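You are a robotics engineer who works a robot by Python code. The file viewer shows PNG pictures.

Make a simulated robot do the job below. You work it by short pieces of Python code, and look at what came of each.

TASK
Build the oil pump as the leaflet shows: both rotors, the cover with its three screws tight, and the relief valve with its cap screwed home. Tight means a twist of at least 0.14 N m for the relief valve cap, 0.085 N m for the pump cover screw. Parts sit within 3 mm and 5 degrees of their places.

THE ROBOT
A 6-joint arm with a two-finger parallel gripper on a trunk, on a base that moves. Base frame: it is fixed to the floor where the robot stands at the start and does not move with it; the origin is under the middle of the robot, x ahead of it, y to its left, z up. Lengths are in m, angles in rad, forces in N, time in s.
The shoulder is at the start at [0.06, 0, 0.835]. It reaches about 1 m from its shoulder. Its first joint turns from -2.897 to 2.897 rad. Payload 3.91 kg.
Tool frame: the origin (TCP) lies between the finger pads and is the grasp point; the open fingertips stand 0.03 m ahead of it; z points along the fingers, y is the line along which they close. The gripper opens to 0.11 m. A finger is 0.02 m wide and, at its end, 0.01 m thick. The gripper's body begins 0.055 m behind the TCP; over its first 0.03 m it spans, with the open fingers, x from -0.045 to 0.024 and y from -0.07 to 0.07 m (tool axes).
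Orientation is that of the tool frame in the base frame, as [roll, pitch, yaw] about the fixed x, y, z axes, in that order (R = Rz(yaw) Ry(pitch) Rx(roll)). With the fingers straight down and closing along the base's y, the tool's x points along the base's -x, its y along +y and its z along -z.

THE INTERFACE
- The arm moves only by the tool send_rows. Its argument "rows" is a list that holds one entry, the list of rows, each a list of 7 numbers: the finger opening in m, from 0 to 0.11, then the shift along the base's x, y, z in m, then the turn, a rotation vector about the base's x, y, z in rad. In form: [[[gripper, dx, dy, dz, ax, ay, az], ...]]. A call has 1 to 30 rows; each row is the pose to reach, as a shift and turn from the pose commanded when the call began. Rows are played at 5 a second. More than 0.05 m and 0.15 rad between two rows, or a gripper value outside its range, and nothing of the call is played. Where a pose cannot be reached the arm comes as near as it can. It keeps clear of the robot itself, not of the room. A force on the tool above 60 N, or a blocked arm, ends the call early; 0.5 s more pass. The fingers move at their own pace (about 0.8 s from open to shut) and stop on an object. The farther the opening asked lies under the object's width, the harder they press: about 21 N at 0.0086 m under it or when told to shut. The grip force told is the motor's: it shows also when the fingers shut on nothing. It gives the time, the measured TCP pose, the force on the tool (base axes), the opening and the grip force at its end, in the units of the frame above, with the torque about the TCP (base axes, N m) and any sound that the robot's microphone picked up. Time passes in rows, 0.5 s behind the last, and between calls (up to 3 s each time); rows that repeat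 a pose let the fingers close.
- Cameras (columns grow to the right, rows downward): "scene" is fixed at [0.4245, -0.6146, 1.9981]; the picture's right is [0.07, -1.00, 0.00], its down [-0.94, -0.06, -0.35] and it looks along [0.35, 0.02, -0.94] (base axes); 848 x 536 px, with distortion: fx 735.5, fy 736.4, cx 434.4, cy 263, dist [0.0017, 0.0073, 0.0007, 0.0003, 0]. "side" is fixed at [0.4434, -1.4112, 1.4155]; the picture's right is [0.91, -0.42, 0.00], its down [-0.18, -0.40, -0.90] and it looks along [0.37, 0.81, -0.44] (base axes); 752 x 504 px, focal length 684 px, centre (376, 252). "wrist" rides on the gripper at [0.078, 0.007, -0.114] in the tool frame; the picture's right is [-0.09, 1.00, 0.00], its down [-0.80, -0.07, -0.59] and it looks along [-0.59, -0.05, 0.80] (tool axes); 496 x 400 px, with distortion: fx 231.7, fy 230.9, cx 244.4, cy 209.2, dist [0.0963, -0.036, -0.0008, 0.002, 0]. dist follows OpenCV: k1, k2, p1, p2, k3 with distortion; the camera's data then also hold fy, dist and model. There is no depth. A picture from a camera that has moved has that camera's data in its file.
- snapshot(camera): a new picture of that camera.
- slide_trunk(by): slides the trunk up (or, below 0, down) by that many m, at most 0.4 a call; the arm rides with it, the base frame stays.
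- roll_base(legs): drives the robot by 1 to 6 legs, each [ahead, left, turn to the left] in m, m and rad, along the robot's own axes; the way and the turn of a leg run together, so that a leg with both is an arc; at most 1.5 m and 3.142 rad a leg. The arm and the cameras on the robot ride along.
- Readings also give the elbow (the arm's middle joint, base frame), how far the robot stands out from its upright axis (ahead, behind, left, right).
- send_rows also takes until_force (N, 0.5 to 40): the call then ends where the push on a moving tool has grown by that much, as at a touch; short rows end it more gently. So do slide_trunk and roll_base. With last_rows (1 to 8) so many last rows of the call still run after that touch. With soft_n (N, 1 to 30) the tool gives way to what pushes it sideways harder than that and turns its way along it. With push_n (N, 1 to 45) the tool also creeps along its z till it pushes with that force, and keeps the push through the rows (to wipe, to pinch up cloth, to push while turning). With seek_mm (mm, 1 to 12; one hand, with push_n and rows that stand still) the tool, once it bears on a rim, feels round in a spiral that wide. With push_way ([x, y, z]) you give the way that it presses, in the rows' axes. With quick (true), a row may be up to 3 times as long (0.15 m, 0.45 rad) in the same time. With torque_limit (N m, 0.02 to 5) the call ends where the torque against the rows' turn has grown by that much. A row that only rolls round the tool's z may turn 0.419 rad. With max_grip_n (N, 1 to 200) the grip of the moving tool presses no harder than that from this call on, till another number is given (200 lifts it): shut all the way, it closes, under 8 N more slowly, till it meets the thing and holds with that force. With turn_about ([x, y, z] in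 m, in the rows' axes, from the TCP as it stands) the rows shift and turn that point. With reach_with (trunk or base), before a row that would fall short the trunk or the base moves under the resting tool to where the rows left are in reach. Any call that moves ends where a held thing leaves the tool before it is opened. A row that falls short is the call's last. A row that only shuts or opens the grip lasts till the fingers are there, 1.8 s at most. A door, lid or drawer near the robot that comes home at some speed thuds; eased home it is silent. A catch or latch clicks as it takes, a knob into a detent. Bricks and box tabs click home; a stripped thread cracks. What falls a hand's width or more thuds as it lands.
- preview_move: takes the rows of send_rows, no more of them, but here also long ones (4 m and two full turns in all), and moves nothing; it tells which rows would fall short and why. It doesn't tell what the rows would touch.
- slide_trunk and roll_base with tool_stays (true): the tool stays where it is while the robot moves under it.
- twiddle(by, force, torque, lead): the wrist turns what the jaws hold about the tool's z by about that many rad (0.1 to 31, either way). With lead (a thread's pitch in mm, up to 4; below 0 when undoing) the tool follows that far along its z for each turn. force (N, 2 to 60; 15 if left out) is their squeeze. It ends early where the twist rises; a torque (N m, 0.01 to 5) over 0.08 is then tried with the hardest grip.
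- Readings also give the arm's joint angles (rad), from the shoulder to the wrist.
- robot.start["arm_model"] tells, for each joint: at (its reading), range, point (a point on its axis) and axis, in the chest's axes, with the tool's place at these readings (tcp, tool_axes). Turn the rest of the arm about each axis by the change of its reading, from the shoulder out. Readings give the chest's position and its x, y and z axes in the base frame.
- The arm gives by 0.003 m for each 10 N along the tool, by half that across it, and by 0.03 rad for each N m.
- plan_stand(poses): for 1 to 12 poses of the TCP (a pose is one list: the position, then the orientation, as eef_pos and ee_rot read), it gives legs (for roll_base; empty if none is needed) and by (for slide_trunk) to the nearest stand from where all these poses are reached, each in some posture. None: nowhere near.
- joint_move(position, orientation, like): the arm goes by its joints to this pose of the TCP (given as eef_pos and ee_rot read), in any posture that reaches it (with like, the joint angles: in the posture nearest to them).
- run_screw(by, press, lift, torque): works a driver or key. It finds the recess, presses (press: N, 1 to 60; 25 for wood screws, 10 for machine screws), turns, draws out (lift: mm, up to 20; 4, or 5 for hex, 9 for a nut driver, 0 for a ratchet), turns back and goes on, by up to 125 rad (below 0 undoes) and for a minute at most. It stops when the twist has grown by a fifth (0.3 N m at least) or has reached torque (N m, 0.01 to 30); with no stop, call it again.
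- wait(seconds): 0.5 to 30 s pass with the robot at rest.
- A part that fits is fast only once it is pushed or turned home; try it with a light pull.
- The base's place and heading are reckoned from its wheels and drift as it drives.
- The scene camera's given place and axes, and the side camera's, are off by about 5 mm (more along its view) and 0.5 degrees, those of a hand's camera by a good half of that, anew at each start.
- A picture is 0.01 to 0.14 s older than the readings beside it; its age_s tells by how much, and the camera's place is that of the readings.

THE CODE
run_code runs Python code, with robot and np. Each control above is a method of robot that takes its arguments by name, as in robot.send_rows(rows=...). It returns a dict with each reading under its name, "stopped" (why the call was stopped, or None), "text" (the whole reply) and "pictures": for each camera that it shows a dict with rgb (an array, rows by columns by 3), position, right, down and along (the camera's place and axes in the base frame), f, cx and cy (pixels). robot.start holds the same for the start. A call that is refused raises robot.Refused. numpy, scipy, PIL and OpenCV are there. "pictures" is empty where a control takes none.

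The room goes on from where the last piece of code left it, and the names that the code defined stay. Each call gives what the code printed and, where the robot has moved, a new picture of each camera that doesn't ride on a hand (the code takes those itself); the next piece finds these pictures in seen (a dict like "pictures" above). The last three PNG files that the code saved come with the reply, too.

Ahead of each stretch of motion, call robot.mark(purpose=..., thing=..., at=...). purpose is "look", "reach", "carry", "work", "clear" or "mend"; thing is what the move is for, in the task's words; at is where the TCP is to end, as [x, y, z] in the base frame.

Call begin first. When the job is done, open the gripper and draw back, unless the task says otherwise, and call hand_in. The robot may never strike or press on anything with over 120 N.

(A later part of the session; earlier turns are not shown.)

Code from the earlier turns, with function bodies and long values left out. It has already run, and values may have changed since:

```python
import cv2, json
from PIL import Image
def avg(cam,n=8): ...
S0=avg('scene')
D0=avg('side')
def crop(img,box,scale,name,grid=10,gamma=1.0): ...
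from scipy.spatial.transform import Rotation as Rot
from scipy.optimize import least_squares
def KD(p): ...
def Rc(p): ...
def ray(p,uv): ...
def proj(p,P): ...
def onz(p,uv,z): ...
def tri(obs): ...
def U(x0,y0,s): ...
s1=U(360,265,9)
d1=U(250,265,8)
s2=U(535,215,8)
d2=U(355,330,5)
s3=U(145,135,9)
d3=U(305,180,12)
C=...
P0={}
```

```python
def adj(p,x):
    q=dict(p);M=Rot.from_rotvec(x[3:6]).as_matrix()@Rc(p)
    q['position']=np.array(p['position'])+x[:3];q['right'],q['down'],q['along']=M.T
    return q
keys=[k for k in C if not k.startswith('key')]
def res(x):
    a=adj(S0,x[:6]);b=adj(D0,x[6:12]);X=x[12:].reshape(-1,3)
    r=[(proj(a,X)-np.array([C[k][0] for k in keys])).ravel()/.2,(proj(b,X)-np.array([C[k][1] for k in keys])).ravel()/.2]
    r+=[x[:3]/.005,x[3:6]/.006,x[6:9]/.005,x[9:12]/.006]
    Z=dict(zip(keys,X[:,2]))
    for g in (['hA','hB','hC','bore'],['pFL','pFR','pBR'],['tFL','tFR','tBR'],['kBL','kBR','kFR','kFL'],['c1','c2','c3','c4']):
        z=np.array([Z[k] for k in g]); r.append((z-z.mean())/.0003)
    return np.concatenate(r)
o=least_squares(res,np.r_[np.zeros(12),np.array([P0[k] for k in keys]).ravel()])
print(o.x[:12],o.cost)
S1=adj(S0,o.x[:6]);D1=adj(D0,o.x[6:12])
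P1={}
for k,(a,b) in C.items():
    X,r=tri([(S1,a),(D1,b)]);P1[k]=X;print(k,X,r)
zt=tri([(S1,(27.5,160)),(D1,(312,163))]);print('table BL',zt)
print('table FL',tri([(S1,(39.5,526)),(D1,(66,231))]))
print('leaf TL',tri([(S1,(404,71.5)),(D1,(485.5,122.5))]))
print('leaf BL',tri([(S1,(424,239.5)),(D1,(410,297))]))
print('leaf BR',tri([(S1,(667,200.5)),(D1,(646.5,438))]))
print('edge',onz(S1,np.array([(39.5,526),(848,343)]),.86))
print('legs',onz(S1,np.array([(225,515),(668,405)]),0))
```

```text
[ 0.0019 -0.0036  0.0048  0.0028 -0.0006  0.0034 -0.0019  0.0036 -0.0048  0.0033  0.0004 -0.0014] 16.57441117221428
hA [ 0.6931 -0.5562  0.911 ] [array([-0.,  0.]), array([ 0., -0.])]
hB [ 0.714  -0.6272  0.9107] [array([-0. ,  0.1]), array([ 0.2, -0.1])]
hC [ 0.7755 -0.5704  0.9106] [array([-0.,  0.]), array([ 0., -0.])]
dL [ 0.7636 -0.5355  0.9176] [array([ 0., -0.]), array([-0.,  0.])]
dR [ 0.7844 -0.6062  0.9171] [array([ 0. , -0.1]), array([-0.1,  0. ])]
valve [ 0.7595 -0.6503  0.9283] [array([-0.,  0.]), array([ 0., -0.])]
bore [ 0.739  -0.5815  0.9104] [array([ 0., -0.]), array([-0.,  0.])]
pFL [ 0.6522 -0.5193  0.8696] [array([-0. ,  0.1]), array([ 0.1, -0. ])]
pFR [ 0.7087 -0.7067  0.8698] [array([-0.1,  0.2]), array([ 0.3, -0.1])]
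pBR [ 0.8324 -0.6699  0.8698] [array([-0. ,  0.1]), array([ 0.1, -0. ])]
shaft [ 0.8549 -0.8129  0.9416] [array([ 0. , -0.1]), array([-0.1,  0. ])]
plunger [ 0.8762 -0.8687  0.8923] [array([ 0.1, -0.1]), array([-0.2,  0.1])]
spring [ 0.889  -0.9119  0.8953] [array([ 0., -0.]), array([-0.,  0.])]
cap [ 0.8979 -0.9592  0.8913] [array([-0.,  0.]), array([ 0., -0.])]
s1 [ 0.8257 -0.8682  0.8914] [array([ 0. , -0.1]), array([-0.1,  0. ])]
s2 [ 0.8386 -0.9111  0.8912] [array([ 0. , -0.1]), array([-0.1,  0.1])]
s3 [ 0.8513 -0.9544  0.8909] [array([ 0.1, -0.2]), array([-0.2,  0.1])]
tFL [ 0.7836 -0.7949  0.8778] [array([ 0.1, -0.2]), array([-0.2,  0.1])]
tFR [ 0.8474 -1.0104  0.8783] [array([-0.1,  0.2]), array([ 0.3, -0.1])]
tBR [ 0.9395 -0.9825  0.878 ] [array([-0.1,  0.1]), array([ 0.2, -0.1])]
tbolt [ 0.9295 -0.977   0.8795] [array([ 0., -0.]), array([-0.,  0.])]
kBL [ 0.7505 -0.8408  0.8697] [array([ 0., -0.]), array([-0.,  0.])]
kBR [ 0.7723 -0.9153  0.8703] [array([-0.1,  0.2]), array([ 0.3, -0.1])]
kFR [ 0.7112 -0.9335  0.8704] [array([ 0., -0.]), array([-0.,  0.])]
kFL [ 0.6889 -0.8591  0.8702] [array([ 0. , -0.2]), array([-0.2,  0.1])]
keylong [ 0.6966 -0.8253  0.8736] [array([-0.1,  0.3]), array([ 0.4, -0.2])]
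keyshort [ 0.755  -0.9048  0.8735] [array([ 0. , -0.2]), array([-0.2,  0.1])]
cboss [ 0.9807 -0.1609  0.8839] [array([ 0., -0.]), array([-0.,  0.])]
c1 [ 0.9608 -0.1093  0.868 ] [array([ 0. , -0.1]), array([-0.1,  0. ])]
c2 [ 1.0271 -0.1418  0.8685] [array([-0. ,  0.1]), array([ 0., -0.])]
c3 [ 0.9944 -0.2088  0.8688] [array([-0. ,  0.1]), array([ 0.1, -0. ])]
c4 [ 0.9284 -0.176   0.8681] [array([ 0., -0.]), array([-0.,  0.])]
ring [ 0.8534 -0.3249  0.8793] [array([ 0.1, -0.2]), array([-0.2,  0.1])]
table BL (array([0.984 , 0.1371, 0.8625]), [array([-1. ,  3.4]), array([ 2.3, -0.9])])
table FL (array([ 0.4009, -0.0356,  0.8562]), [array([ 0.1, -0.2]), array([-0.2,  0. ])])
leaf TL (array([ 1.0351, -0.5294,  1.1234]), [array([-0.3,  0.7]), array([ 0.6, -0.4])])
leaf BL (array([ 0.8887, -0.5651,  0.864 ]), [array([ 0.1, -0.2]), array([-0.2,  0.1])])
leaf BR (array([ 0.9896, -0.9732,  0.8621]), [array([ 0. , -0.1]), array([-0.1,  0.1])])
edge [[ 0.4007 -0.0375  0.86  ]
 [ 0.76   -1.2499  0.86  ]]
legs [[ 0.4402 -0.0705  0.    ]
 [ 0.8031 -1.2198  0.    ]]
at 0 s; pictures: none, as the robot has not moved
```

```python
TH=0.287
eu=np.array([np.cos(TH),np.sin(TH),0]);ev=np.array([-np.sin(TH),np.cos(TH),0]);ez=np.array([0,0,1.])
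def Rd(psi): return Rot.from_euler('z',psi).as_matrix()@np.diag([-1.,1,-1])
def rpy(R): return Rot.from_matrix(R).as_euler('xyz')
def pose(p,psi): return [float(a) for a in np.r_[p,rpy(Rd(psi))]]
for k in ['bore','cboss','ring','cap','shaft','s3','valve']: print(k,P1[k]@eu,P1[k]@ev)
poses=[pose([.8534,-.3249,.90],TH),pose([.9807,-.1609,.90],TH+.5),pose([.9807,-.1609,1.0],TH+.5),pose([.739,-.5815,.94],TH),pose([.739,-.5815,1.03],TH),pose([.898,-.959,.91],TH),pose([.898,-.959,1.0],TH)]
r=robot.plan_stand(poses=poses);print(r['text'])
am=robot.start['arm_model']
def fk(q):
    T=np.eye(4);pts=[]
    for i in range(7):
        a=np.array(am['axis'][i]);p=np.array(am['point'][i])
        pts.append(T[:3,:3]@p+T[:3,3])
        if np.linalg.norm(a)<.5: continue
        M=np.eye(4);M[:3,:3]=Rot.from_rotvec(a/np.linalg.norm(a)*(q[i]-am['at'][i])).as_matrix();M[:3,3]=p-M[:3,:3]@p
        T=T@M
    return T[:3,:3]@am['tcp']+T[:3,3],T[:3,:3]@np.array(am['tool_axes']).T,np.array(pts)
for q4 in [.035,.5,1,1.5,2,2.3,2.5,2.65]:
    q=list(am['at']);q[3]=q4;_,_,pts=fk(q);print(q4,np.linalg.norm(pts[5]-pts[1]))
crop(D0['rgb'],(0,200,300,504),4,'a.png',grid=20,gamma=.6)
```

```text
bore 0.544169616318284 -0.7668677458694085
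cboss 0.8950645693574482 -0.4319258297594295
ring 0.7264654545651329 -0.5532045781123875
cap 0.5896859089465195 -1.1741154981943958
shaft 0.5898015204576595 -1.021626272921259
s3 0.5463545789658886 -1.156363537375251
valve 0.544348275238896 -0.8387392677918808
legs: [[0.525, -0.45, 0.0]]
by: 0.1
0.035 0.7907741700964609
0.5 0.7437269437574473
1 0.6494723471994212
1.5 0.5162149865737109
2 0.35376869160549723
2.3 0.24877477579228502
2.5 0.1801080123726456
2.65 0.13388243306855405
at 0 s; pictures: scene, side, a.png
```

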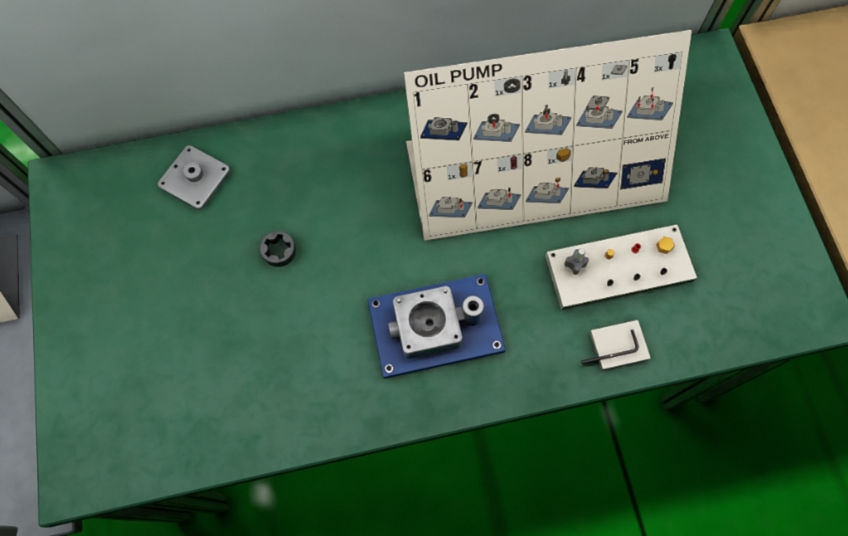

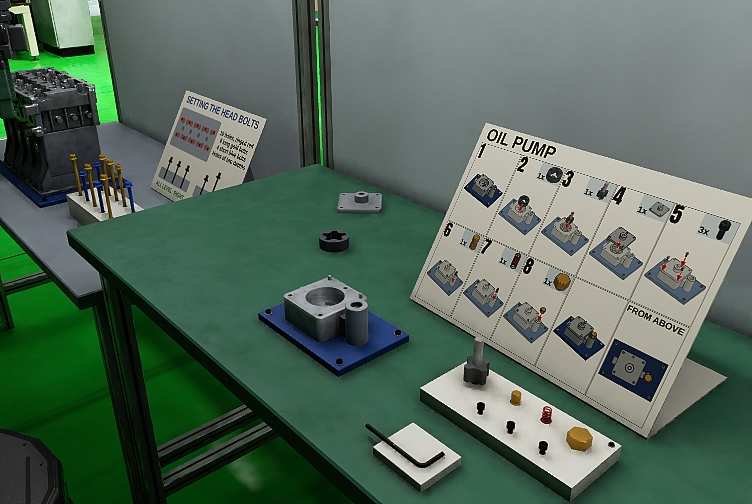

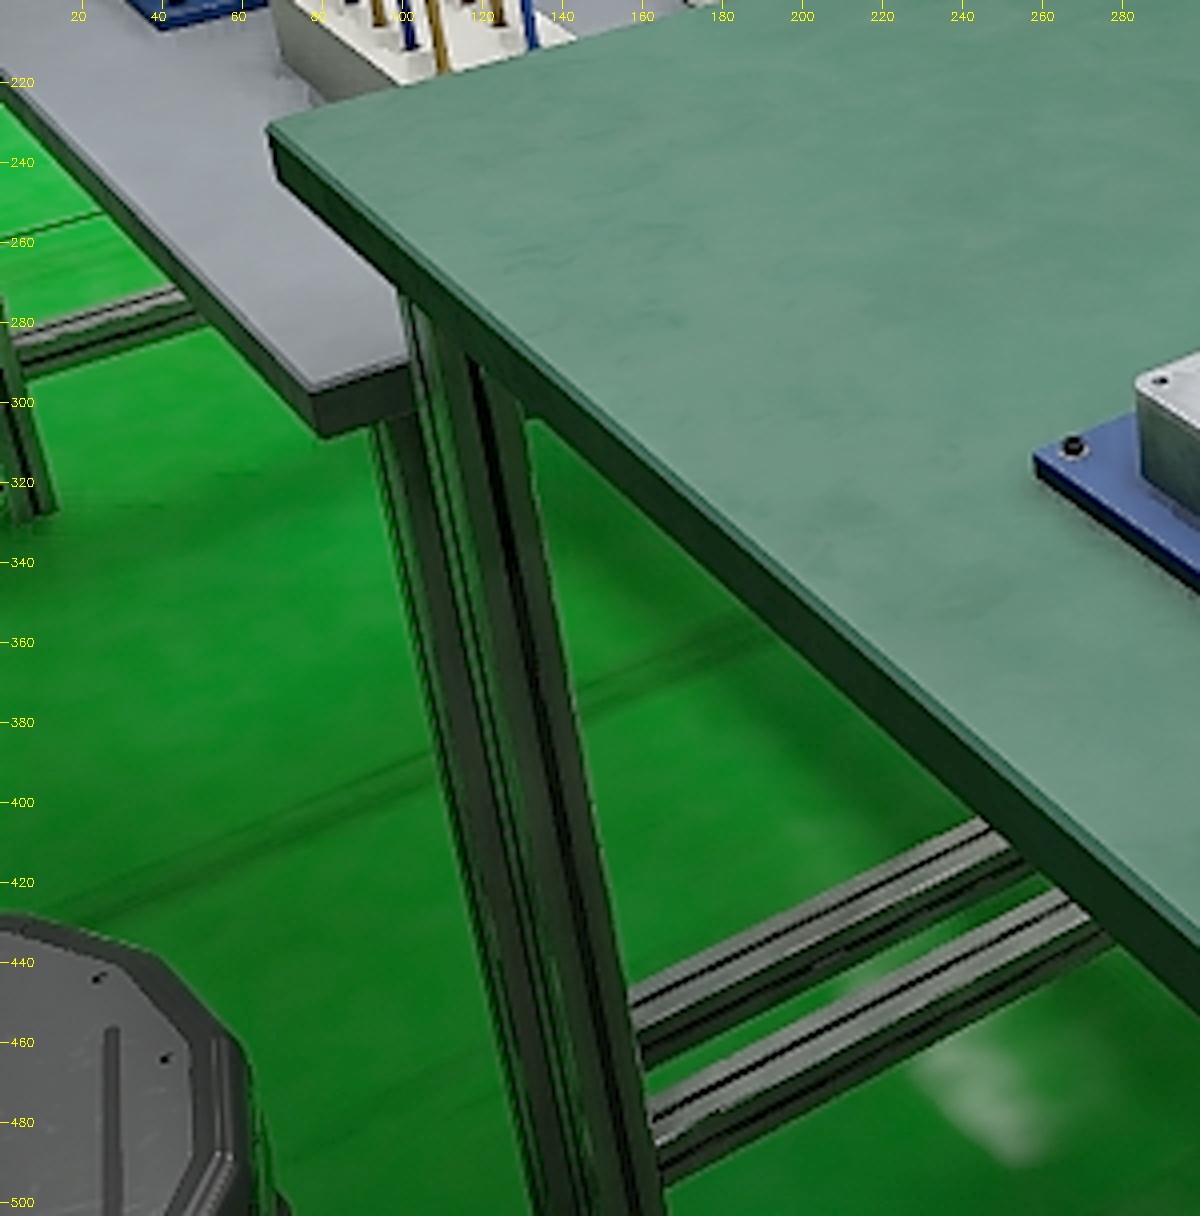

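```python
def show(r,full=False):
    if full: print(r['text']);return
    skip=('elbow','chest','stands out','robot x','trunk travel')
    print(' | '.join(l for l in r['text'].split('\n') if not l.startswith(skip)))
tgt=0.13*eu-0.66*ev
th=TH+.003
V=np.array([[np.sin(th),-(1-np.cos(th))],[1-np.cos(th),np.sin(th)]])/th
al=np.linalg.solve(V,tgt[:2]-np.array([.0019,-.0033]));print(tgt,al)
robot.mark(purpose='reach',thing='outer rotor',at=[0.71,-0.676,1.169])
r=robot.slide_trunk(by=0.24,tool_stays=True);show(r,True)
if not r['stopped']:
    r=robot.roll_base(legs=[[float(al[0]),float(al[1]),th]]);show(r,True)
W=[]
def wshot(tag,n=4):
    ims=[]
    for i in range(n):
        q=robot.snapshot(camera='wrist');p=q['pictures']['wrist'];ims.append(p['rgb'].astype(np.float32))
    p=dict(p);p['rgb']=np.clip(np.mean(ims,0)+.5,0,255).astype(np.uint8);p['tag']=tag
    p['eef']=np.array(r['eef_pos']);p['rot']=np.array(r['ee_rot']);p['gw']=r['grip_width']
    W.append(p);print('W',len(W)-1,tag);return p
w=wshot('stand');crop(w['rgb'],(0,0,496,400),3,'a.png',grid=20)
print(robot.snapshot(camera='wrist').keys())
```

```text
[ 0.3115 -0.5962  0.    ] [ 0.2215 -0.6336]
time: 4.1
eef_pos: [0.3602, -0.1904, 1.1688]
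ee_rot: [3.142, 0.0, -3.141]
ft_force: [0.3, 0.0, 0.1]
torque: [-0.01, 0.0, 0.04]
grip_width: 0.1104
grip_force: 0.0
joint angles: [0.382, 0.14, 0.0, 1.667, 0.0, 1.335, -0.382]
elbow: [0.0734, -0.0037, 1.5057]
trunk travel left (down, up): [-0.49, 0.05]
robot x, y, heading: [0.0019, -0.0033, -0.003]
stands out: [0.431, 0.28, 0.28, 0.28]
chest position: [-0.0011, -0.0005, 1.0737]
chest axes: [[1.0, 0.0, -0.0002], [0.0, 1.0, 0.0004], [0.0002, -0.0004, 1.0]]
time: 7.9
eef_pos: [0.7008, -0.6799, 1.1702]
ee_rot: [3.14, -0.001, -2.86]
ft_force: [0.7, 0.1, 0.2]
torque: [0.01, 0.0, 0.04]
grip_width: 0.1104
grip_force: 0.2
joint angles: [0.38, 0.14, 0.0, 1.665, 0.0, 1.337, -0.382]
elbow: [0.3711, -0.5809, 1.5063]
trunk travel left (down, up): [-0.489, 0.051]
robot x, y, heading: [0.2992, -0.597, 0.279]
stands out: [0.431, 0.28, 0.28, 0.28]
chest position: [0.3022, -0.5977, 1.074]
chest axes: [[0.9606, 0.2779, -0.0002], [-0.2779, 0.9606, 0.0002], [0.0002, -0.0002, 1.0]]
W 0 stand
dict_keys(['stopped', 'text', 'taken', 'pictures'])
at 8 s; pictures: scene, side, a.png
```

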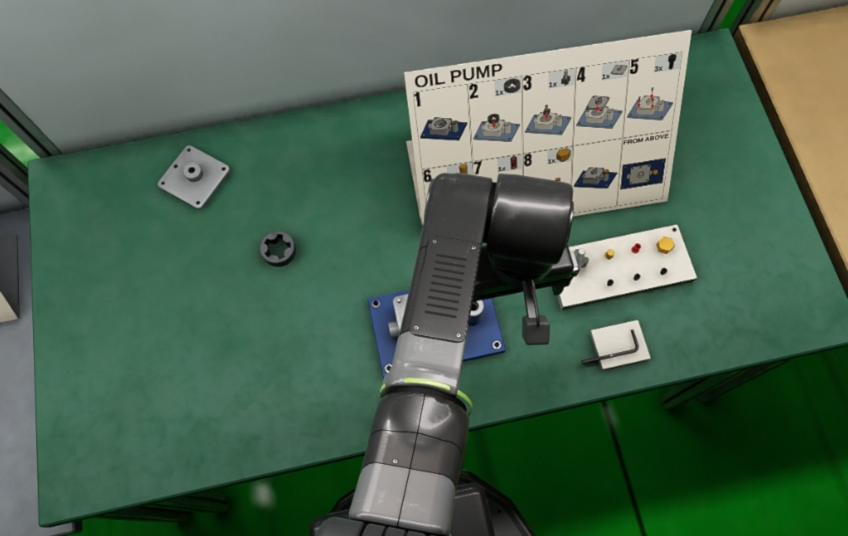

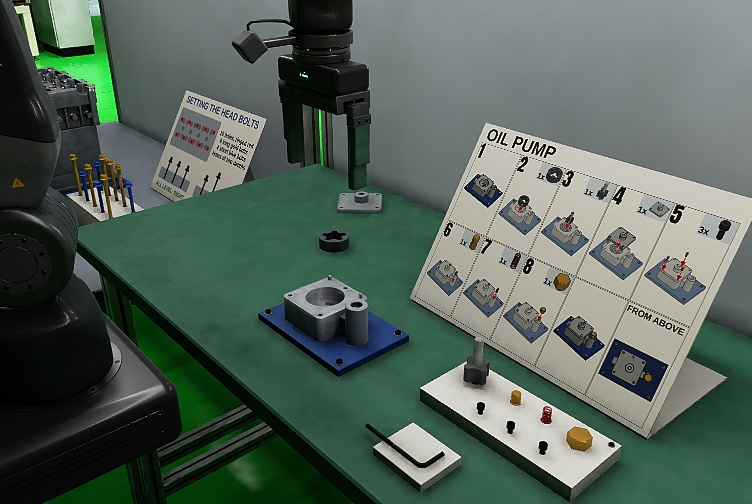

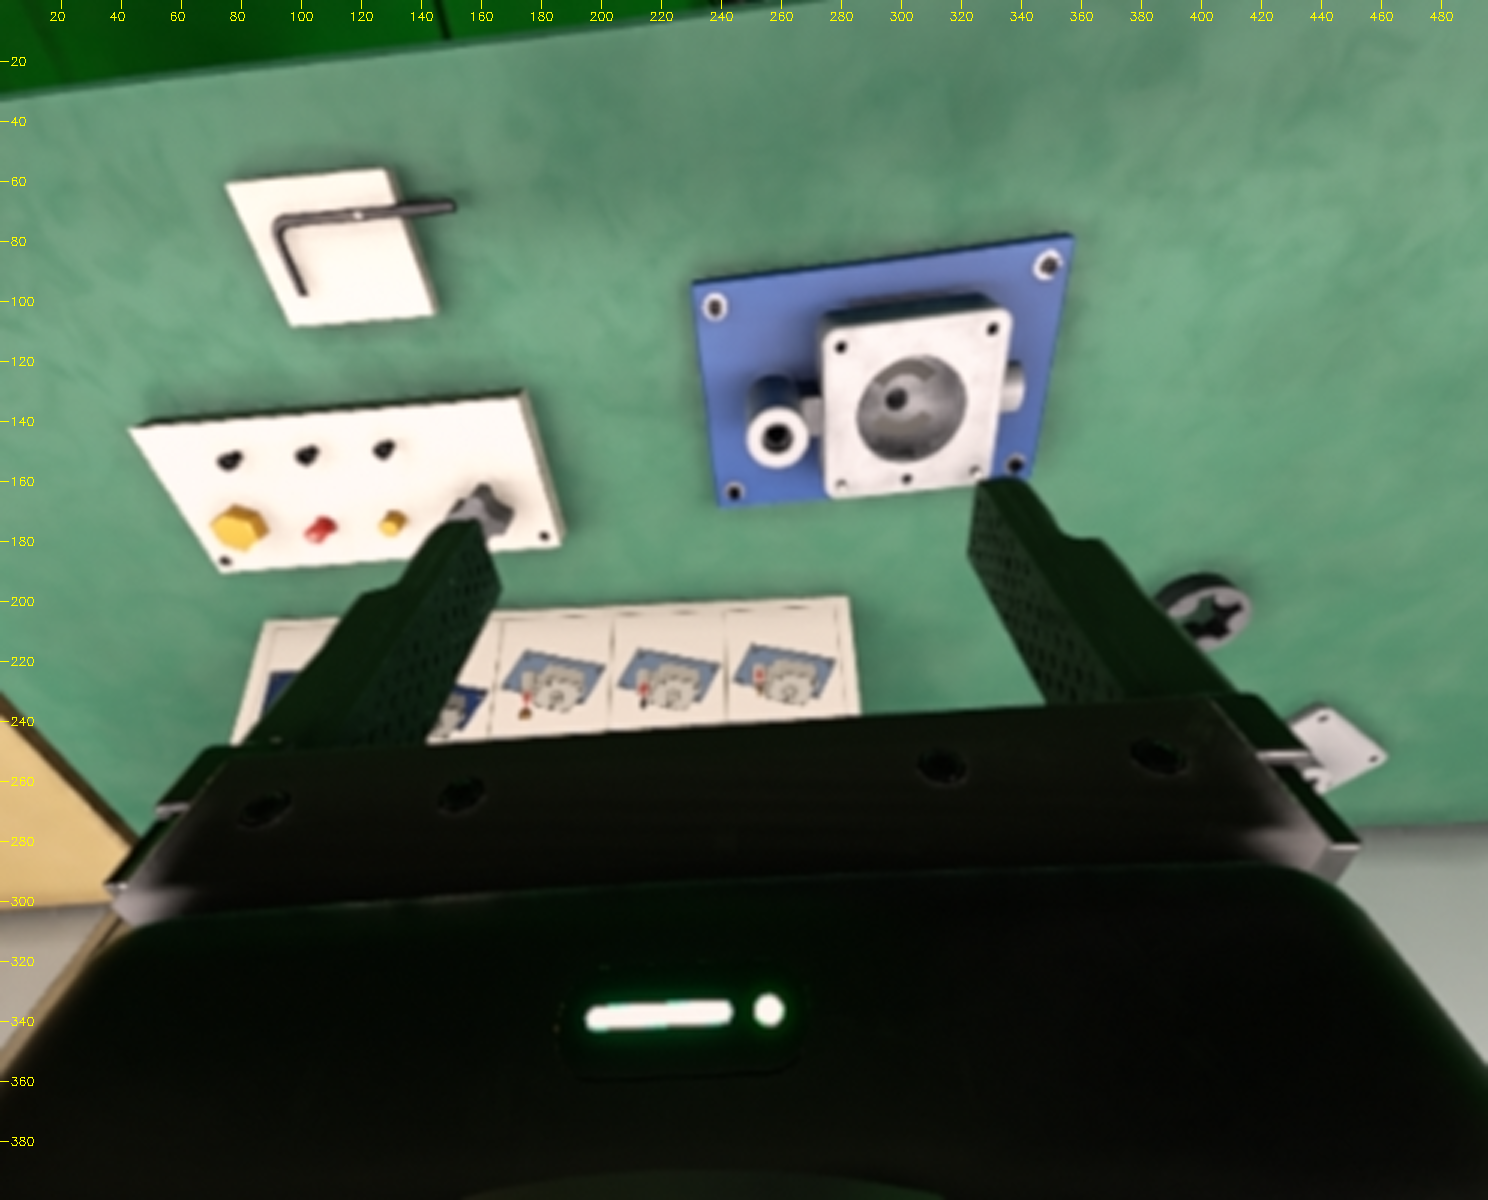

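```python
from scipy import ndimage as ndi
def gray(p,ch=None):
    im=p['rgb'].astype(float)
    return im.mean(2) if ch is None else im@np.array(ch,float)
def blob(p,uv,rad,it=4,ch=None):
    g=gray(p,ch);uv=np.array(uv,float)
    d=np.arange(-rad,rad+.01,.25);X,Y=np.meshgrid(d,d);m=X**2+Y**2<=rad**2
    for i in range(it):
        v=ndi.map_coordinates(g,[uv[1]+Y,uv[0]+X],order=1)
        lo=v[m].min();hi=np.percentile(v[m],80)
        wt=np.clip((lo+.65*(hi-lo)-v)/(.3*(hi-lo)+1e-6),0,1)*m
        lab,n=ndi.label(wt>0); j=np.unravel_index(np.argmin(np.where(X**2+Y**2<=(rad*.7)**2,v,999)),v.shape); wt*=lab==lab[j]
        uv=uv+np.array([(wt*X).sum(),(wt*Y).sum()])/wt.sum()
    return uv
OBS=[] # (cam id, name, uv, sigma)
for k in keys:
    a,b=C[k];sg=.3
    if k in('hA','hB','hC','c1','c2','c3','c4'): a=blob(S0,a,3.5);b=blob(D0,b,3);sg=.12
    OBS.append(('S',k,a,sg));OBS.append(('D',k,b,sg))
w0=U(0,0,3)
o0={'hA':(993,328),'hB':(841,347),'hC':(907,479),'valve':(777,437),'tbolt':(225,561),'c4':(1323,718),'c1':(1373,758)}
for k,v in o0.items():
    uv=blob(W[0],w0(*v),8 if k=='valve' else 3.2);OBS.append((0,k,uv,.2));print(k,uv,w0(*v),proj(W[0],P1[k])-uv,onz(W[0],uv,P1[k][2])-P1[k])
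for k,v in {'pFL':(1074,237),'pFR':(692,283),'pBR':(719,507),'tFR':(128,428),'tBR':(220,573),'tFL':(523,395),'kFR':(224,184),'kBR':(291,326),'bore':(911,408)}.items():
    uv=w0(*v);OBS.append((0,k,uv,.5));print(k,proj(W[0],P1[k])-uv,onz(W[0],uv,P1[k][2])-P1[k])
Rt=Rot.from_euler('xyz',W[0]['rot']).as_matrix()
print(Rt.T@(W[0]['position']-W[0]['eef']),Rt.T@Rc(W[0]))
p=robot.start['pictures']['wrist'];Rt=Rot.from_euler('xyz',robot.start['ee_rot']).as_matrix()
print(Rt.T@(p['position']-robot.start['eef_pos']),Rt.T@Rc(p))
crop(W[0]['rgb'],(110,160,190,250),12,'a.png',gamma=.5)
crop(p['rgb'],(110,160,190,250),12,'b.png',gamma=.5)
crop(p['rgb'],(310,150,390,240),12,'c.png',gamma=.5)
```

```text
hA [330.4332 109.2078] [330.5    108.8333] [-4.5718  3.5827] [-0.0058  0.0045  0.    ]
hB [279.8585 115.3019] [279.8333 115.1667] [-3.7598  2.9968] [-0.0052  0.0044  0.    ]
hC [301.8103 159.1726] [301.8333 159.1667] [-3.874   2.2874] [-0.0052  0.0051  0.    ]
valve [258.6912 145.7581] [258.5    145.1667] [-3.5782  2.5682] [-0.0051  0.0046  0.    ]
tbolt [ 74.5774 186.5734] [ 74.5 186.5] [-1.5629  0.9469] [-0.0029  0.0033  0.    ]
c4 [440.5831 239.1057] [440.5    238.8333] [-5.1018  1.2126] [-0.0058  0.0084  0.    ]
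c1 [457.4346 252.591 ] [457.1667 252.1667] [-5.2385  1.0262] [-0.0057  0.0092  0.    ]
pFL [-4.7748  3.3811] [-0.0053  0.0049  0.    ]
pFR [-3.3647  3.8126] [-0.0064  0.0045  0.    ]
pBR [-3.0784  1.6406] [-0.0047  0.0053  0.    ]
tFR [-1.8799  1.6605] [-0.0039  0.004   0.    ]
tBR [-1.2608  0.4015] [-0.0015  0.0026  0.    ]
tFL [-4.0498  3.0761] [-0.0068  0.0068  0.    ]
kFR [-1.7492  2.4447] [-0.0037  0.0032  0.    ]
kBR [-2.0377  1.9209] [-0.0038  0.0037  0.    ]
bore [-4.1671  4.1384] [-0.0076  0.0042  0.    ]
[ 0.0789  0.0071 -0.114 ] [[-0.0868 -0.8005 -0.593 ]
 [ 0.9962 -0.0698 -0.0516]
 [-0.0001 -0.5952  0.8036]]
[ 0.0782  0.0062 -0.1146] [[-0.089  -0.801  -0.5921]
 [ 0.996  -0.0719 -0.0524]
 [-0.0006 -0.5944  0.8042]]
at 8 s; pictures: a.png, b.png, c.png
```

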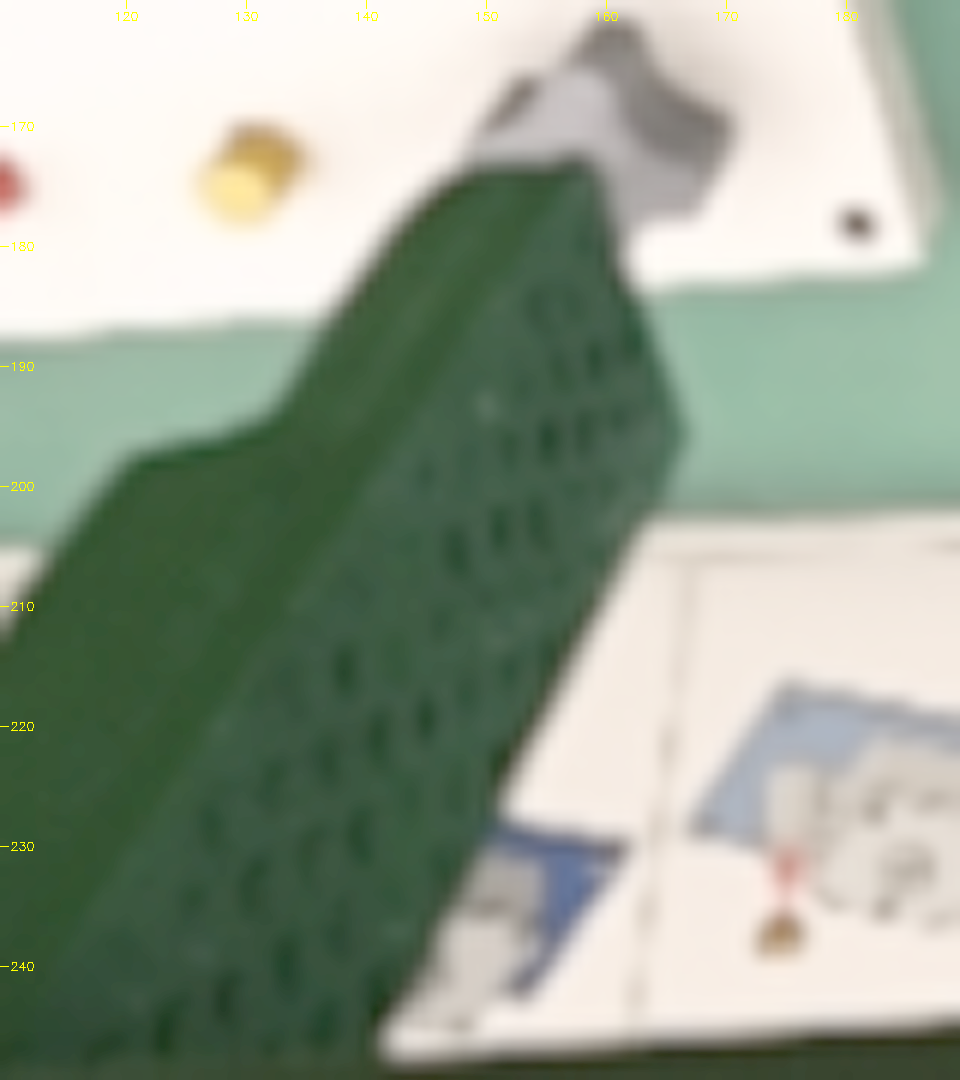

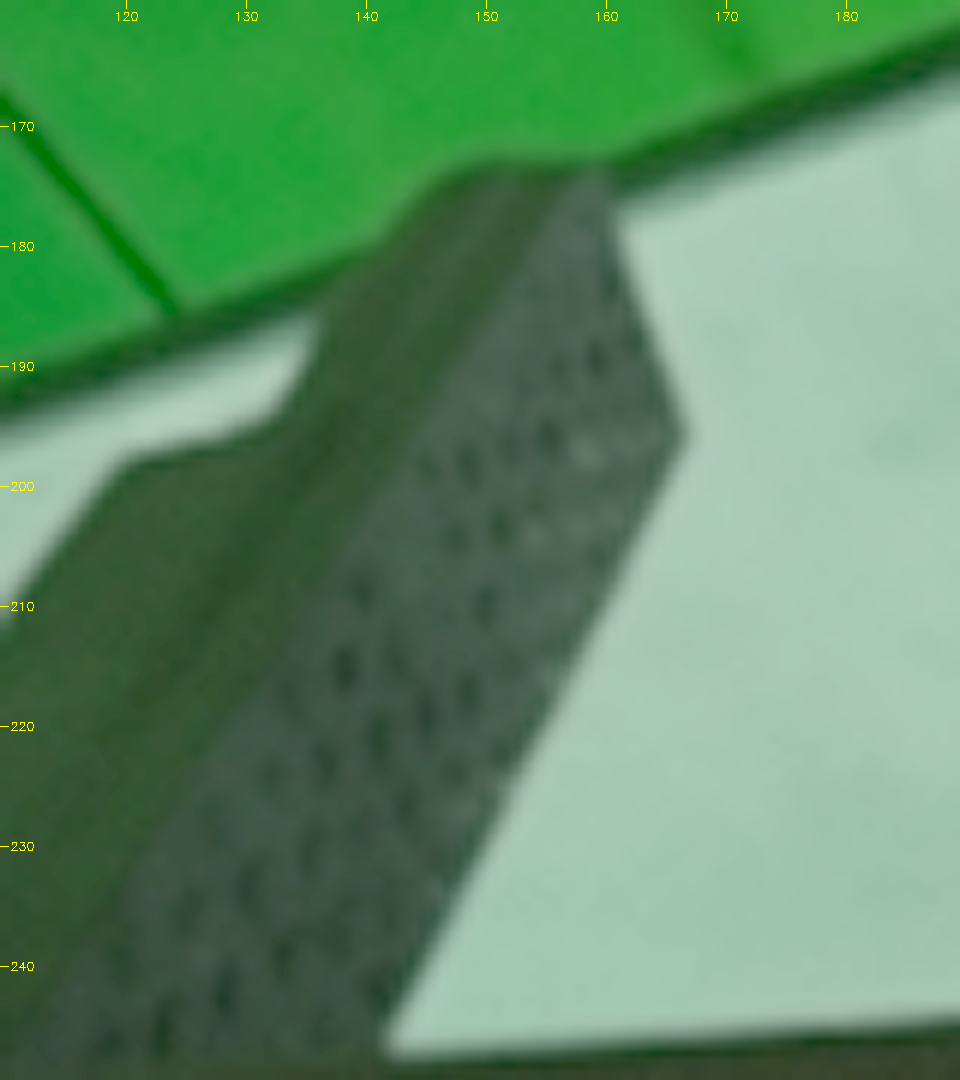

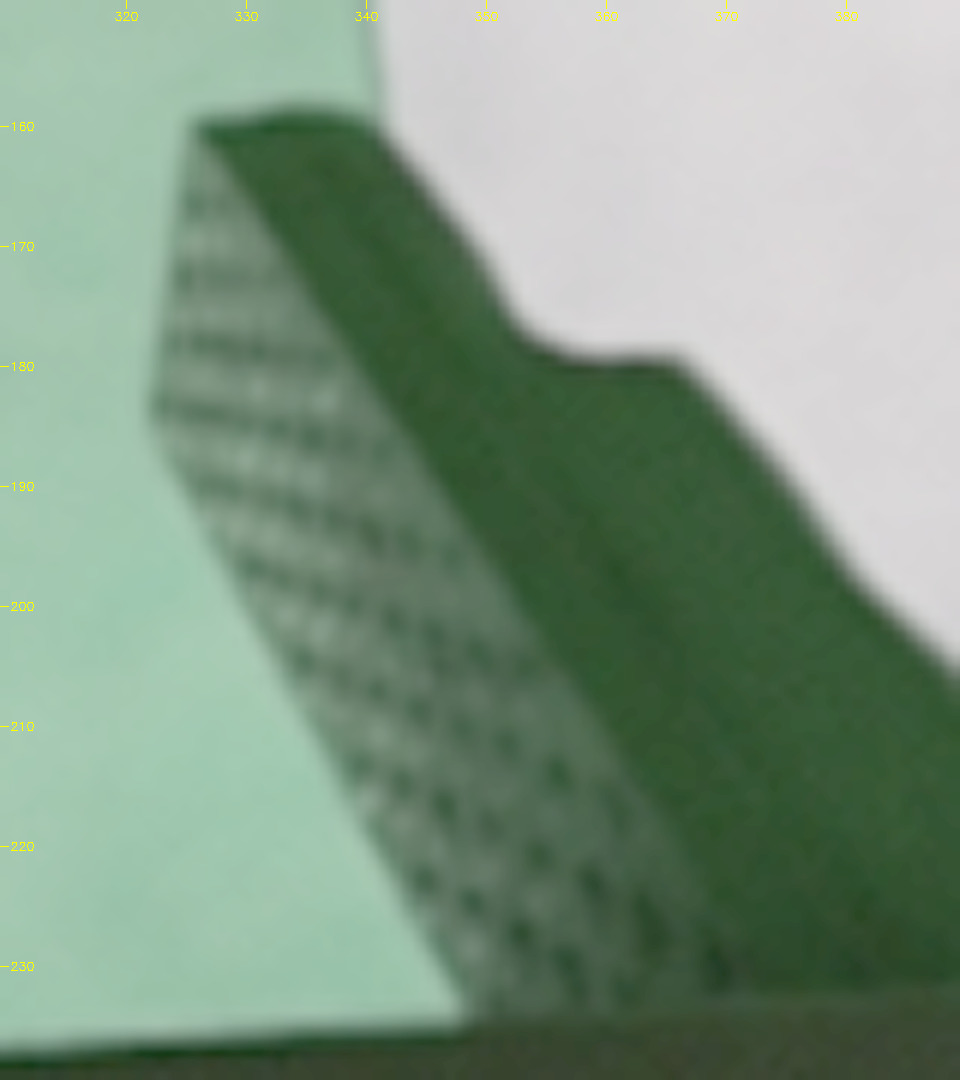

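```python
from scipy.interpolate import PchipInterpolator
# nominal camera in tool
c_t=np.array([0.078,0.0068,-0.114]);a_=np.deg2rad(5.04);b_=np.arcsin(0.5948)
R_ct=np.array([[-np.sin(a_),np.cos(a_),0],[-np.cos(b_)*np.cos(a_),-np.cos(b_)*np.sin(a_),-np.sin(b_)],[-np.sin(b_)*np.cos(a_),-np.sin(b_)*np.sin(a_),np.cos(b_)]]).T
def toolpose(p):
    R=Rc(p)@R_ct.T; return np.array(p['position'])-R@c_t,R
CMD={'p':np.array(r['eef_pos']),'R':Rot.from_euler('xyz',r['ee_rot']).as_matrix(),'g':0.11}
print(CMD['p'],toolpose(W[0])[0],rpy(CMD['R']),rpy(toolpose(W[0])[1]))
CMD['p'],CMD['R']=toolpose(W[0])
def psi_of(R): return np.arctan2(-R[1,0],-R[0,0])
def mkrows(wps,R1=None,g=None,v=0.2,w=0.6,n=None,hold=0,rv=None,gfrac=0.0,rfrac=(0,1)):
    p0=CMD['p'];pts=np.array([p0]+[np.array(a,float) for a in wps])
    if rv is None: rv=np.zeros(3) if R1 is None else Rot.from_matrix(R1@CMD['R'].T).as_rotvec()
    d=np.r_[0,np.cumsum(np.linalg.norm(np.diff(pts,axis=0),axis=1)+1e-9)];L=d[-1]
    f=PchipInterpolator(d/L,pts)
    g=CMD['g'] if g is None else g
    N=n or 1
    while True:
        t=(np.arange(N)+.5)/N;sp=np.minimum(1,np.minimum(t,1-t)*N/2.0+.15);s=np.cumsum(sp)/sp.sum()
        sr=np.clip((s-rfrac[0])/(rfrac[1]-rfrac[0]),0,1)
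        P=f(s)-p0;dP=np.linalg.norm(np.diff(np.r_[[np.zeros(3)],P],axis=0),axis=1).max();dR=np.diff(np.r_[0,sr]).max()*np.linalg.norm(rv)
        if dP<=min(.049,v/5) and dR<=min(.148,w/5) or N>=30: break
        N+=1
    rows=[[float(g if s[i]>=gfrac else CMD['g']),*map(float,P[i]),*map(float,rv*sr[i])] for i in range(N)]
    return rows+[rows[-1]]*hold
def here():
    return toolpose(robot.snapshot(camera='wrist')['pictures']['wrist'])
def send(rows,quiet=False,**kw):
    global r
    r=robot.send_rows(rows=[rows],**kw)
    l=rows[-1]
    if r['stopped'] or any(k in kw for k in('push_n','soft_n')):
        CMD['p'],CMD['R']=here()
    else:
        CMD['p']=CMD['p']+np.array(l[1:4]);CMD['R']=Rot.from_rotvec(l[4:7]).as_matrix()@CMD['R']
    CMD['g']=l[0]
    if not quiet:
        show(r);p,R=here();print('   cam-tcp',p,'psi %.4f'%psi_of(R),'zaxis',R[:2,2],'cmd-err mm',np.round((p-CMD['p'])*1e3,2),'stopped:',r['stopped'])
    return r
def go(wps,psi=None,g=None,v=0.2,w=0.7,n=None,hold=0,R1=None,gfrac=0.,rfrac=(0,1),**kw):
    if np.ndim(wps)==1: wps=[wps]
    if psi is not None: R1=Rd(psi)
    return send(mkrows(wps,R1,g,v,w,n,hold,gfrac=gfrac,rfrac=rfrac),**kw)
robot.mark(purpose='reach',thing='outer rotor',at=[0.848,-0.318,0.90])
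go([0.742,-0.572,1.04],psi=TH+.25,g=0.08)
w=wshot('over pump');crop(w['rgb'],(0,0,496,260),3,'a.png',grid=20)
go([[0.82,-0.385,0.985],[0.848,-0.318,0.945]],psi=TH+.55,g=0.08)
w=wshot('over ring');crop(w['rgb'],(0,0,496,260),3,'b.png',grid=20)
```

```text
[ 0.7008 -0.6799  1.1702] [ 0.6999 -0.6797  1.1702] [ 3.14  -0.001 -2.86 ] [ 3.14   -0.0005 -2.8589]
time: 10.4 | eef_pos: [0.7446, -0.5719, 1.04] | ee_rot: [-3.139, -0.001, -2.601] | ft_force: [0.0, 0.6, -0.6] | torque: [-0.01, -0.01, 0.02] | grip_width: 0.0799 | grip_force: 0.0 | joint angles: [0.087, 0.379, 0.0, 1.805, -0.003, 0.96, -0.342] | joints allow a turn about the tool's z of: [3.316, -2.618]
   cam-tcp [ 0.7444 -0.5719  1.0403] psi 0.5392 zaxis [ 0.0003 -0.0036] cmd-err mm [2.36 0.11 0.3 ] stopped: None
W 1 over pump
time: 13.2 | eef_pos: [0.8475, -0.3183, 0.944] | ee_rot: [-3.14, -0.005, -2.306] | ft_force: [0.8, -0.2, -0.8] | torque: [0.0, -0.01, -0.02] | grip_width: 0.0799 | grip_force: 0.1 | joint angles: [-0.328, 0.833, 0.0, 1.358, -0.002, 0.953, -0.223] | joints allow a turn about the tool's z of: [3.142, -2.793]
   cam-tcp [ 0.8476 -0.3193  0.9448] psi 0.8353 zaxis [-0.0025 -0.0055] cmd-err mm [-0.42 -1.26 -0.24] stopped: None
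W 2 over ring
at 13 s; pictures: scene, side, a.png, b.png
```

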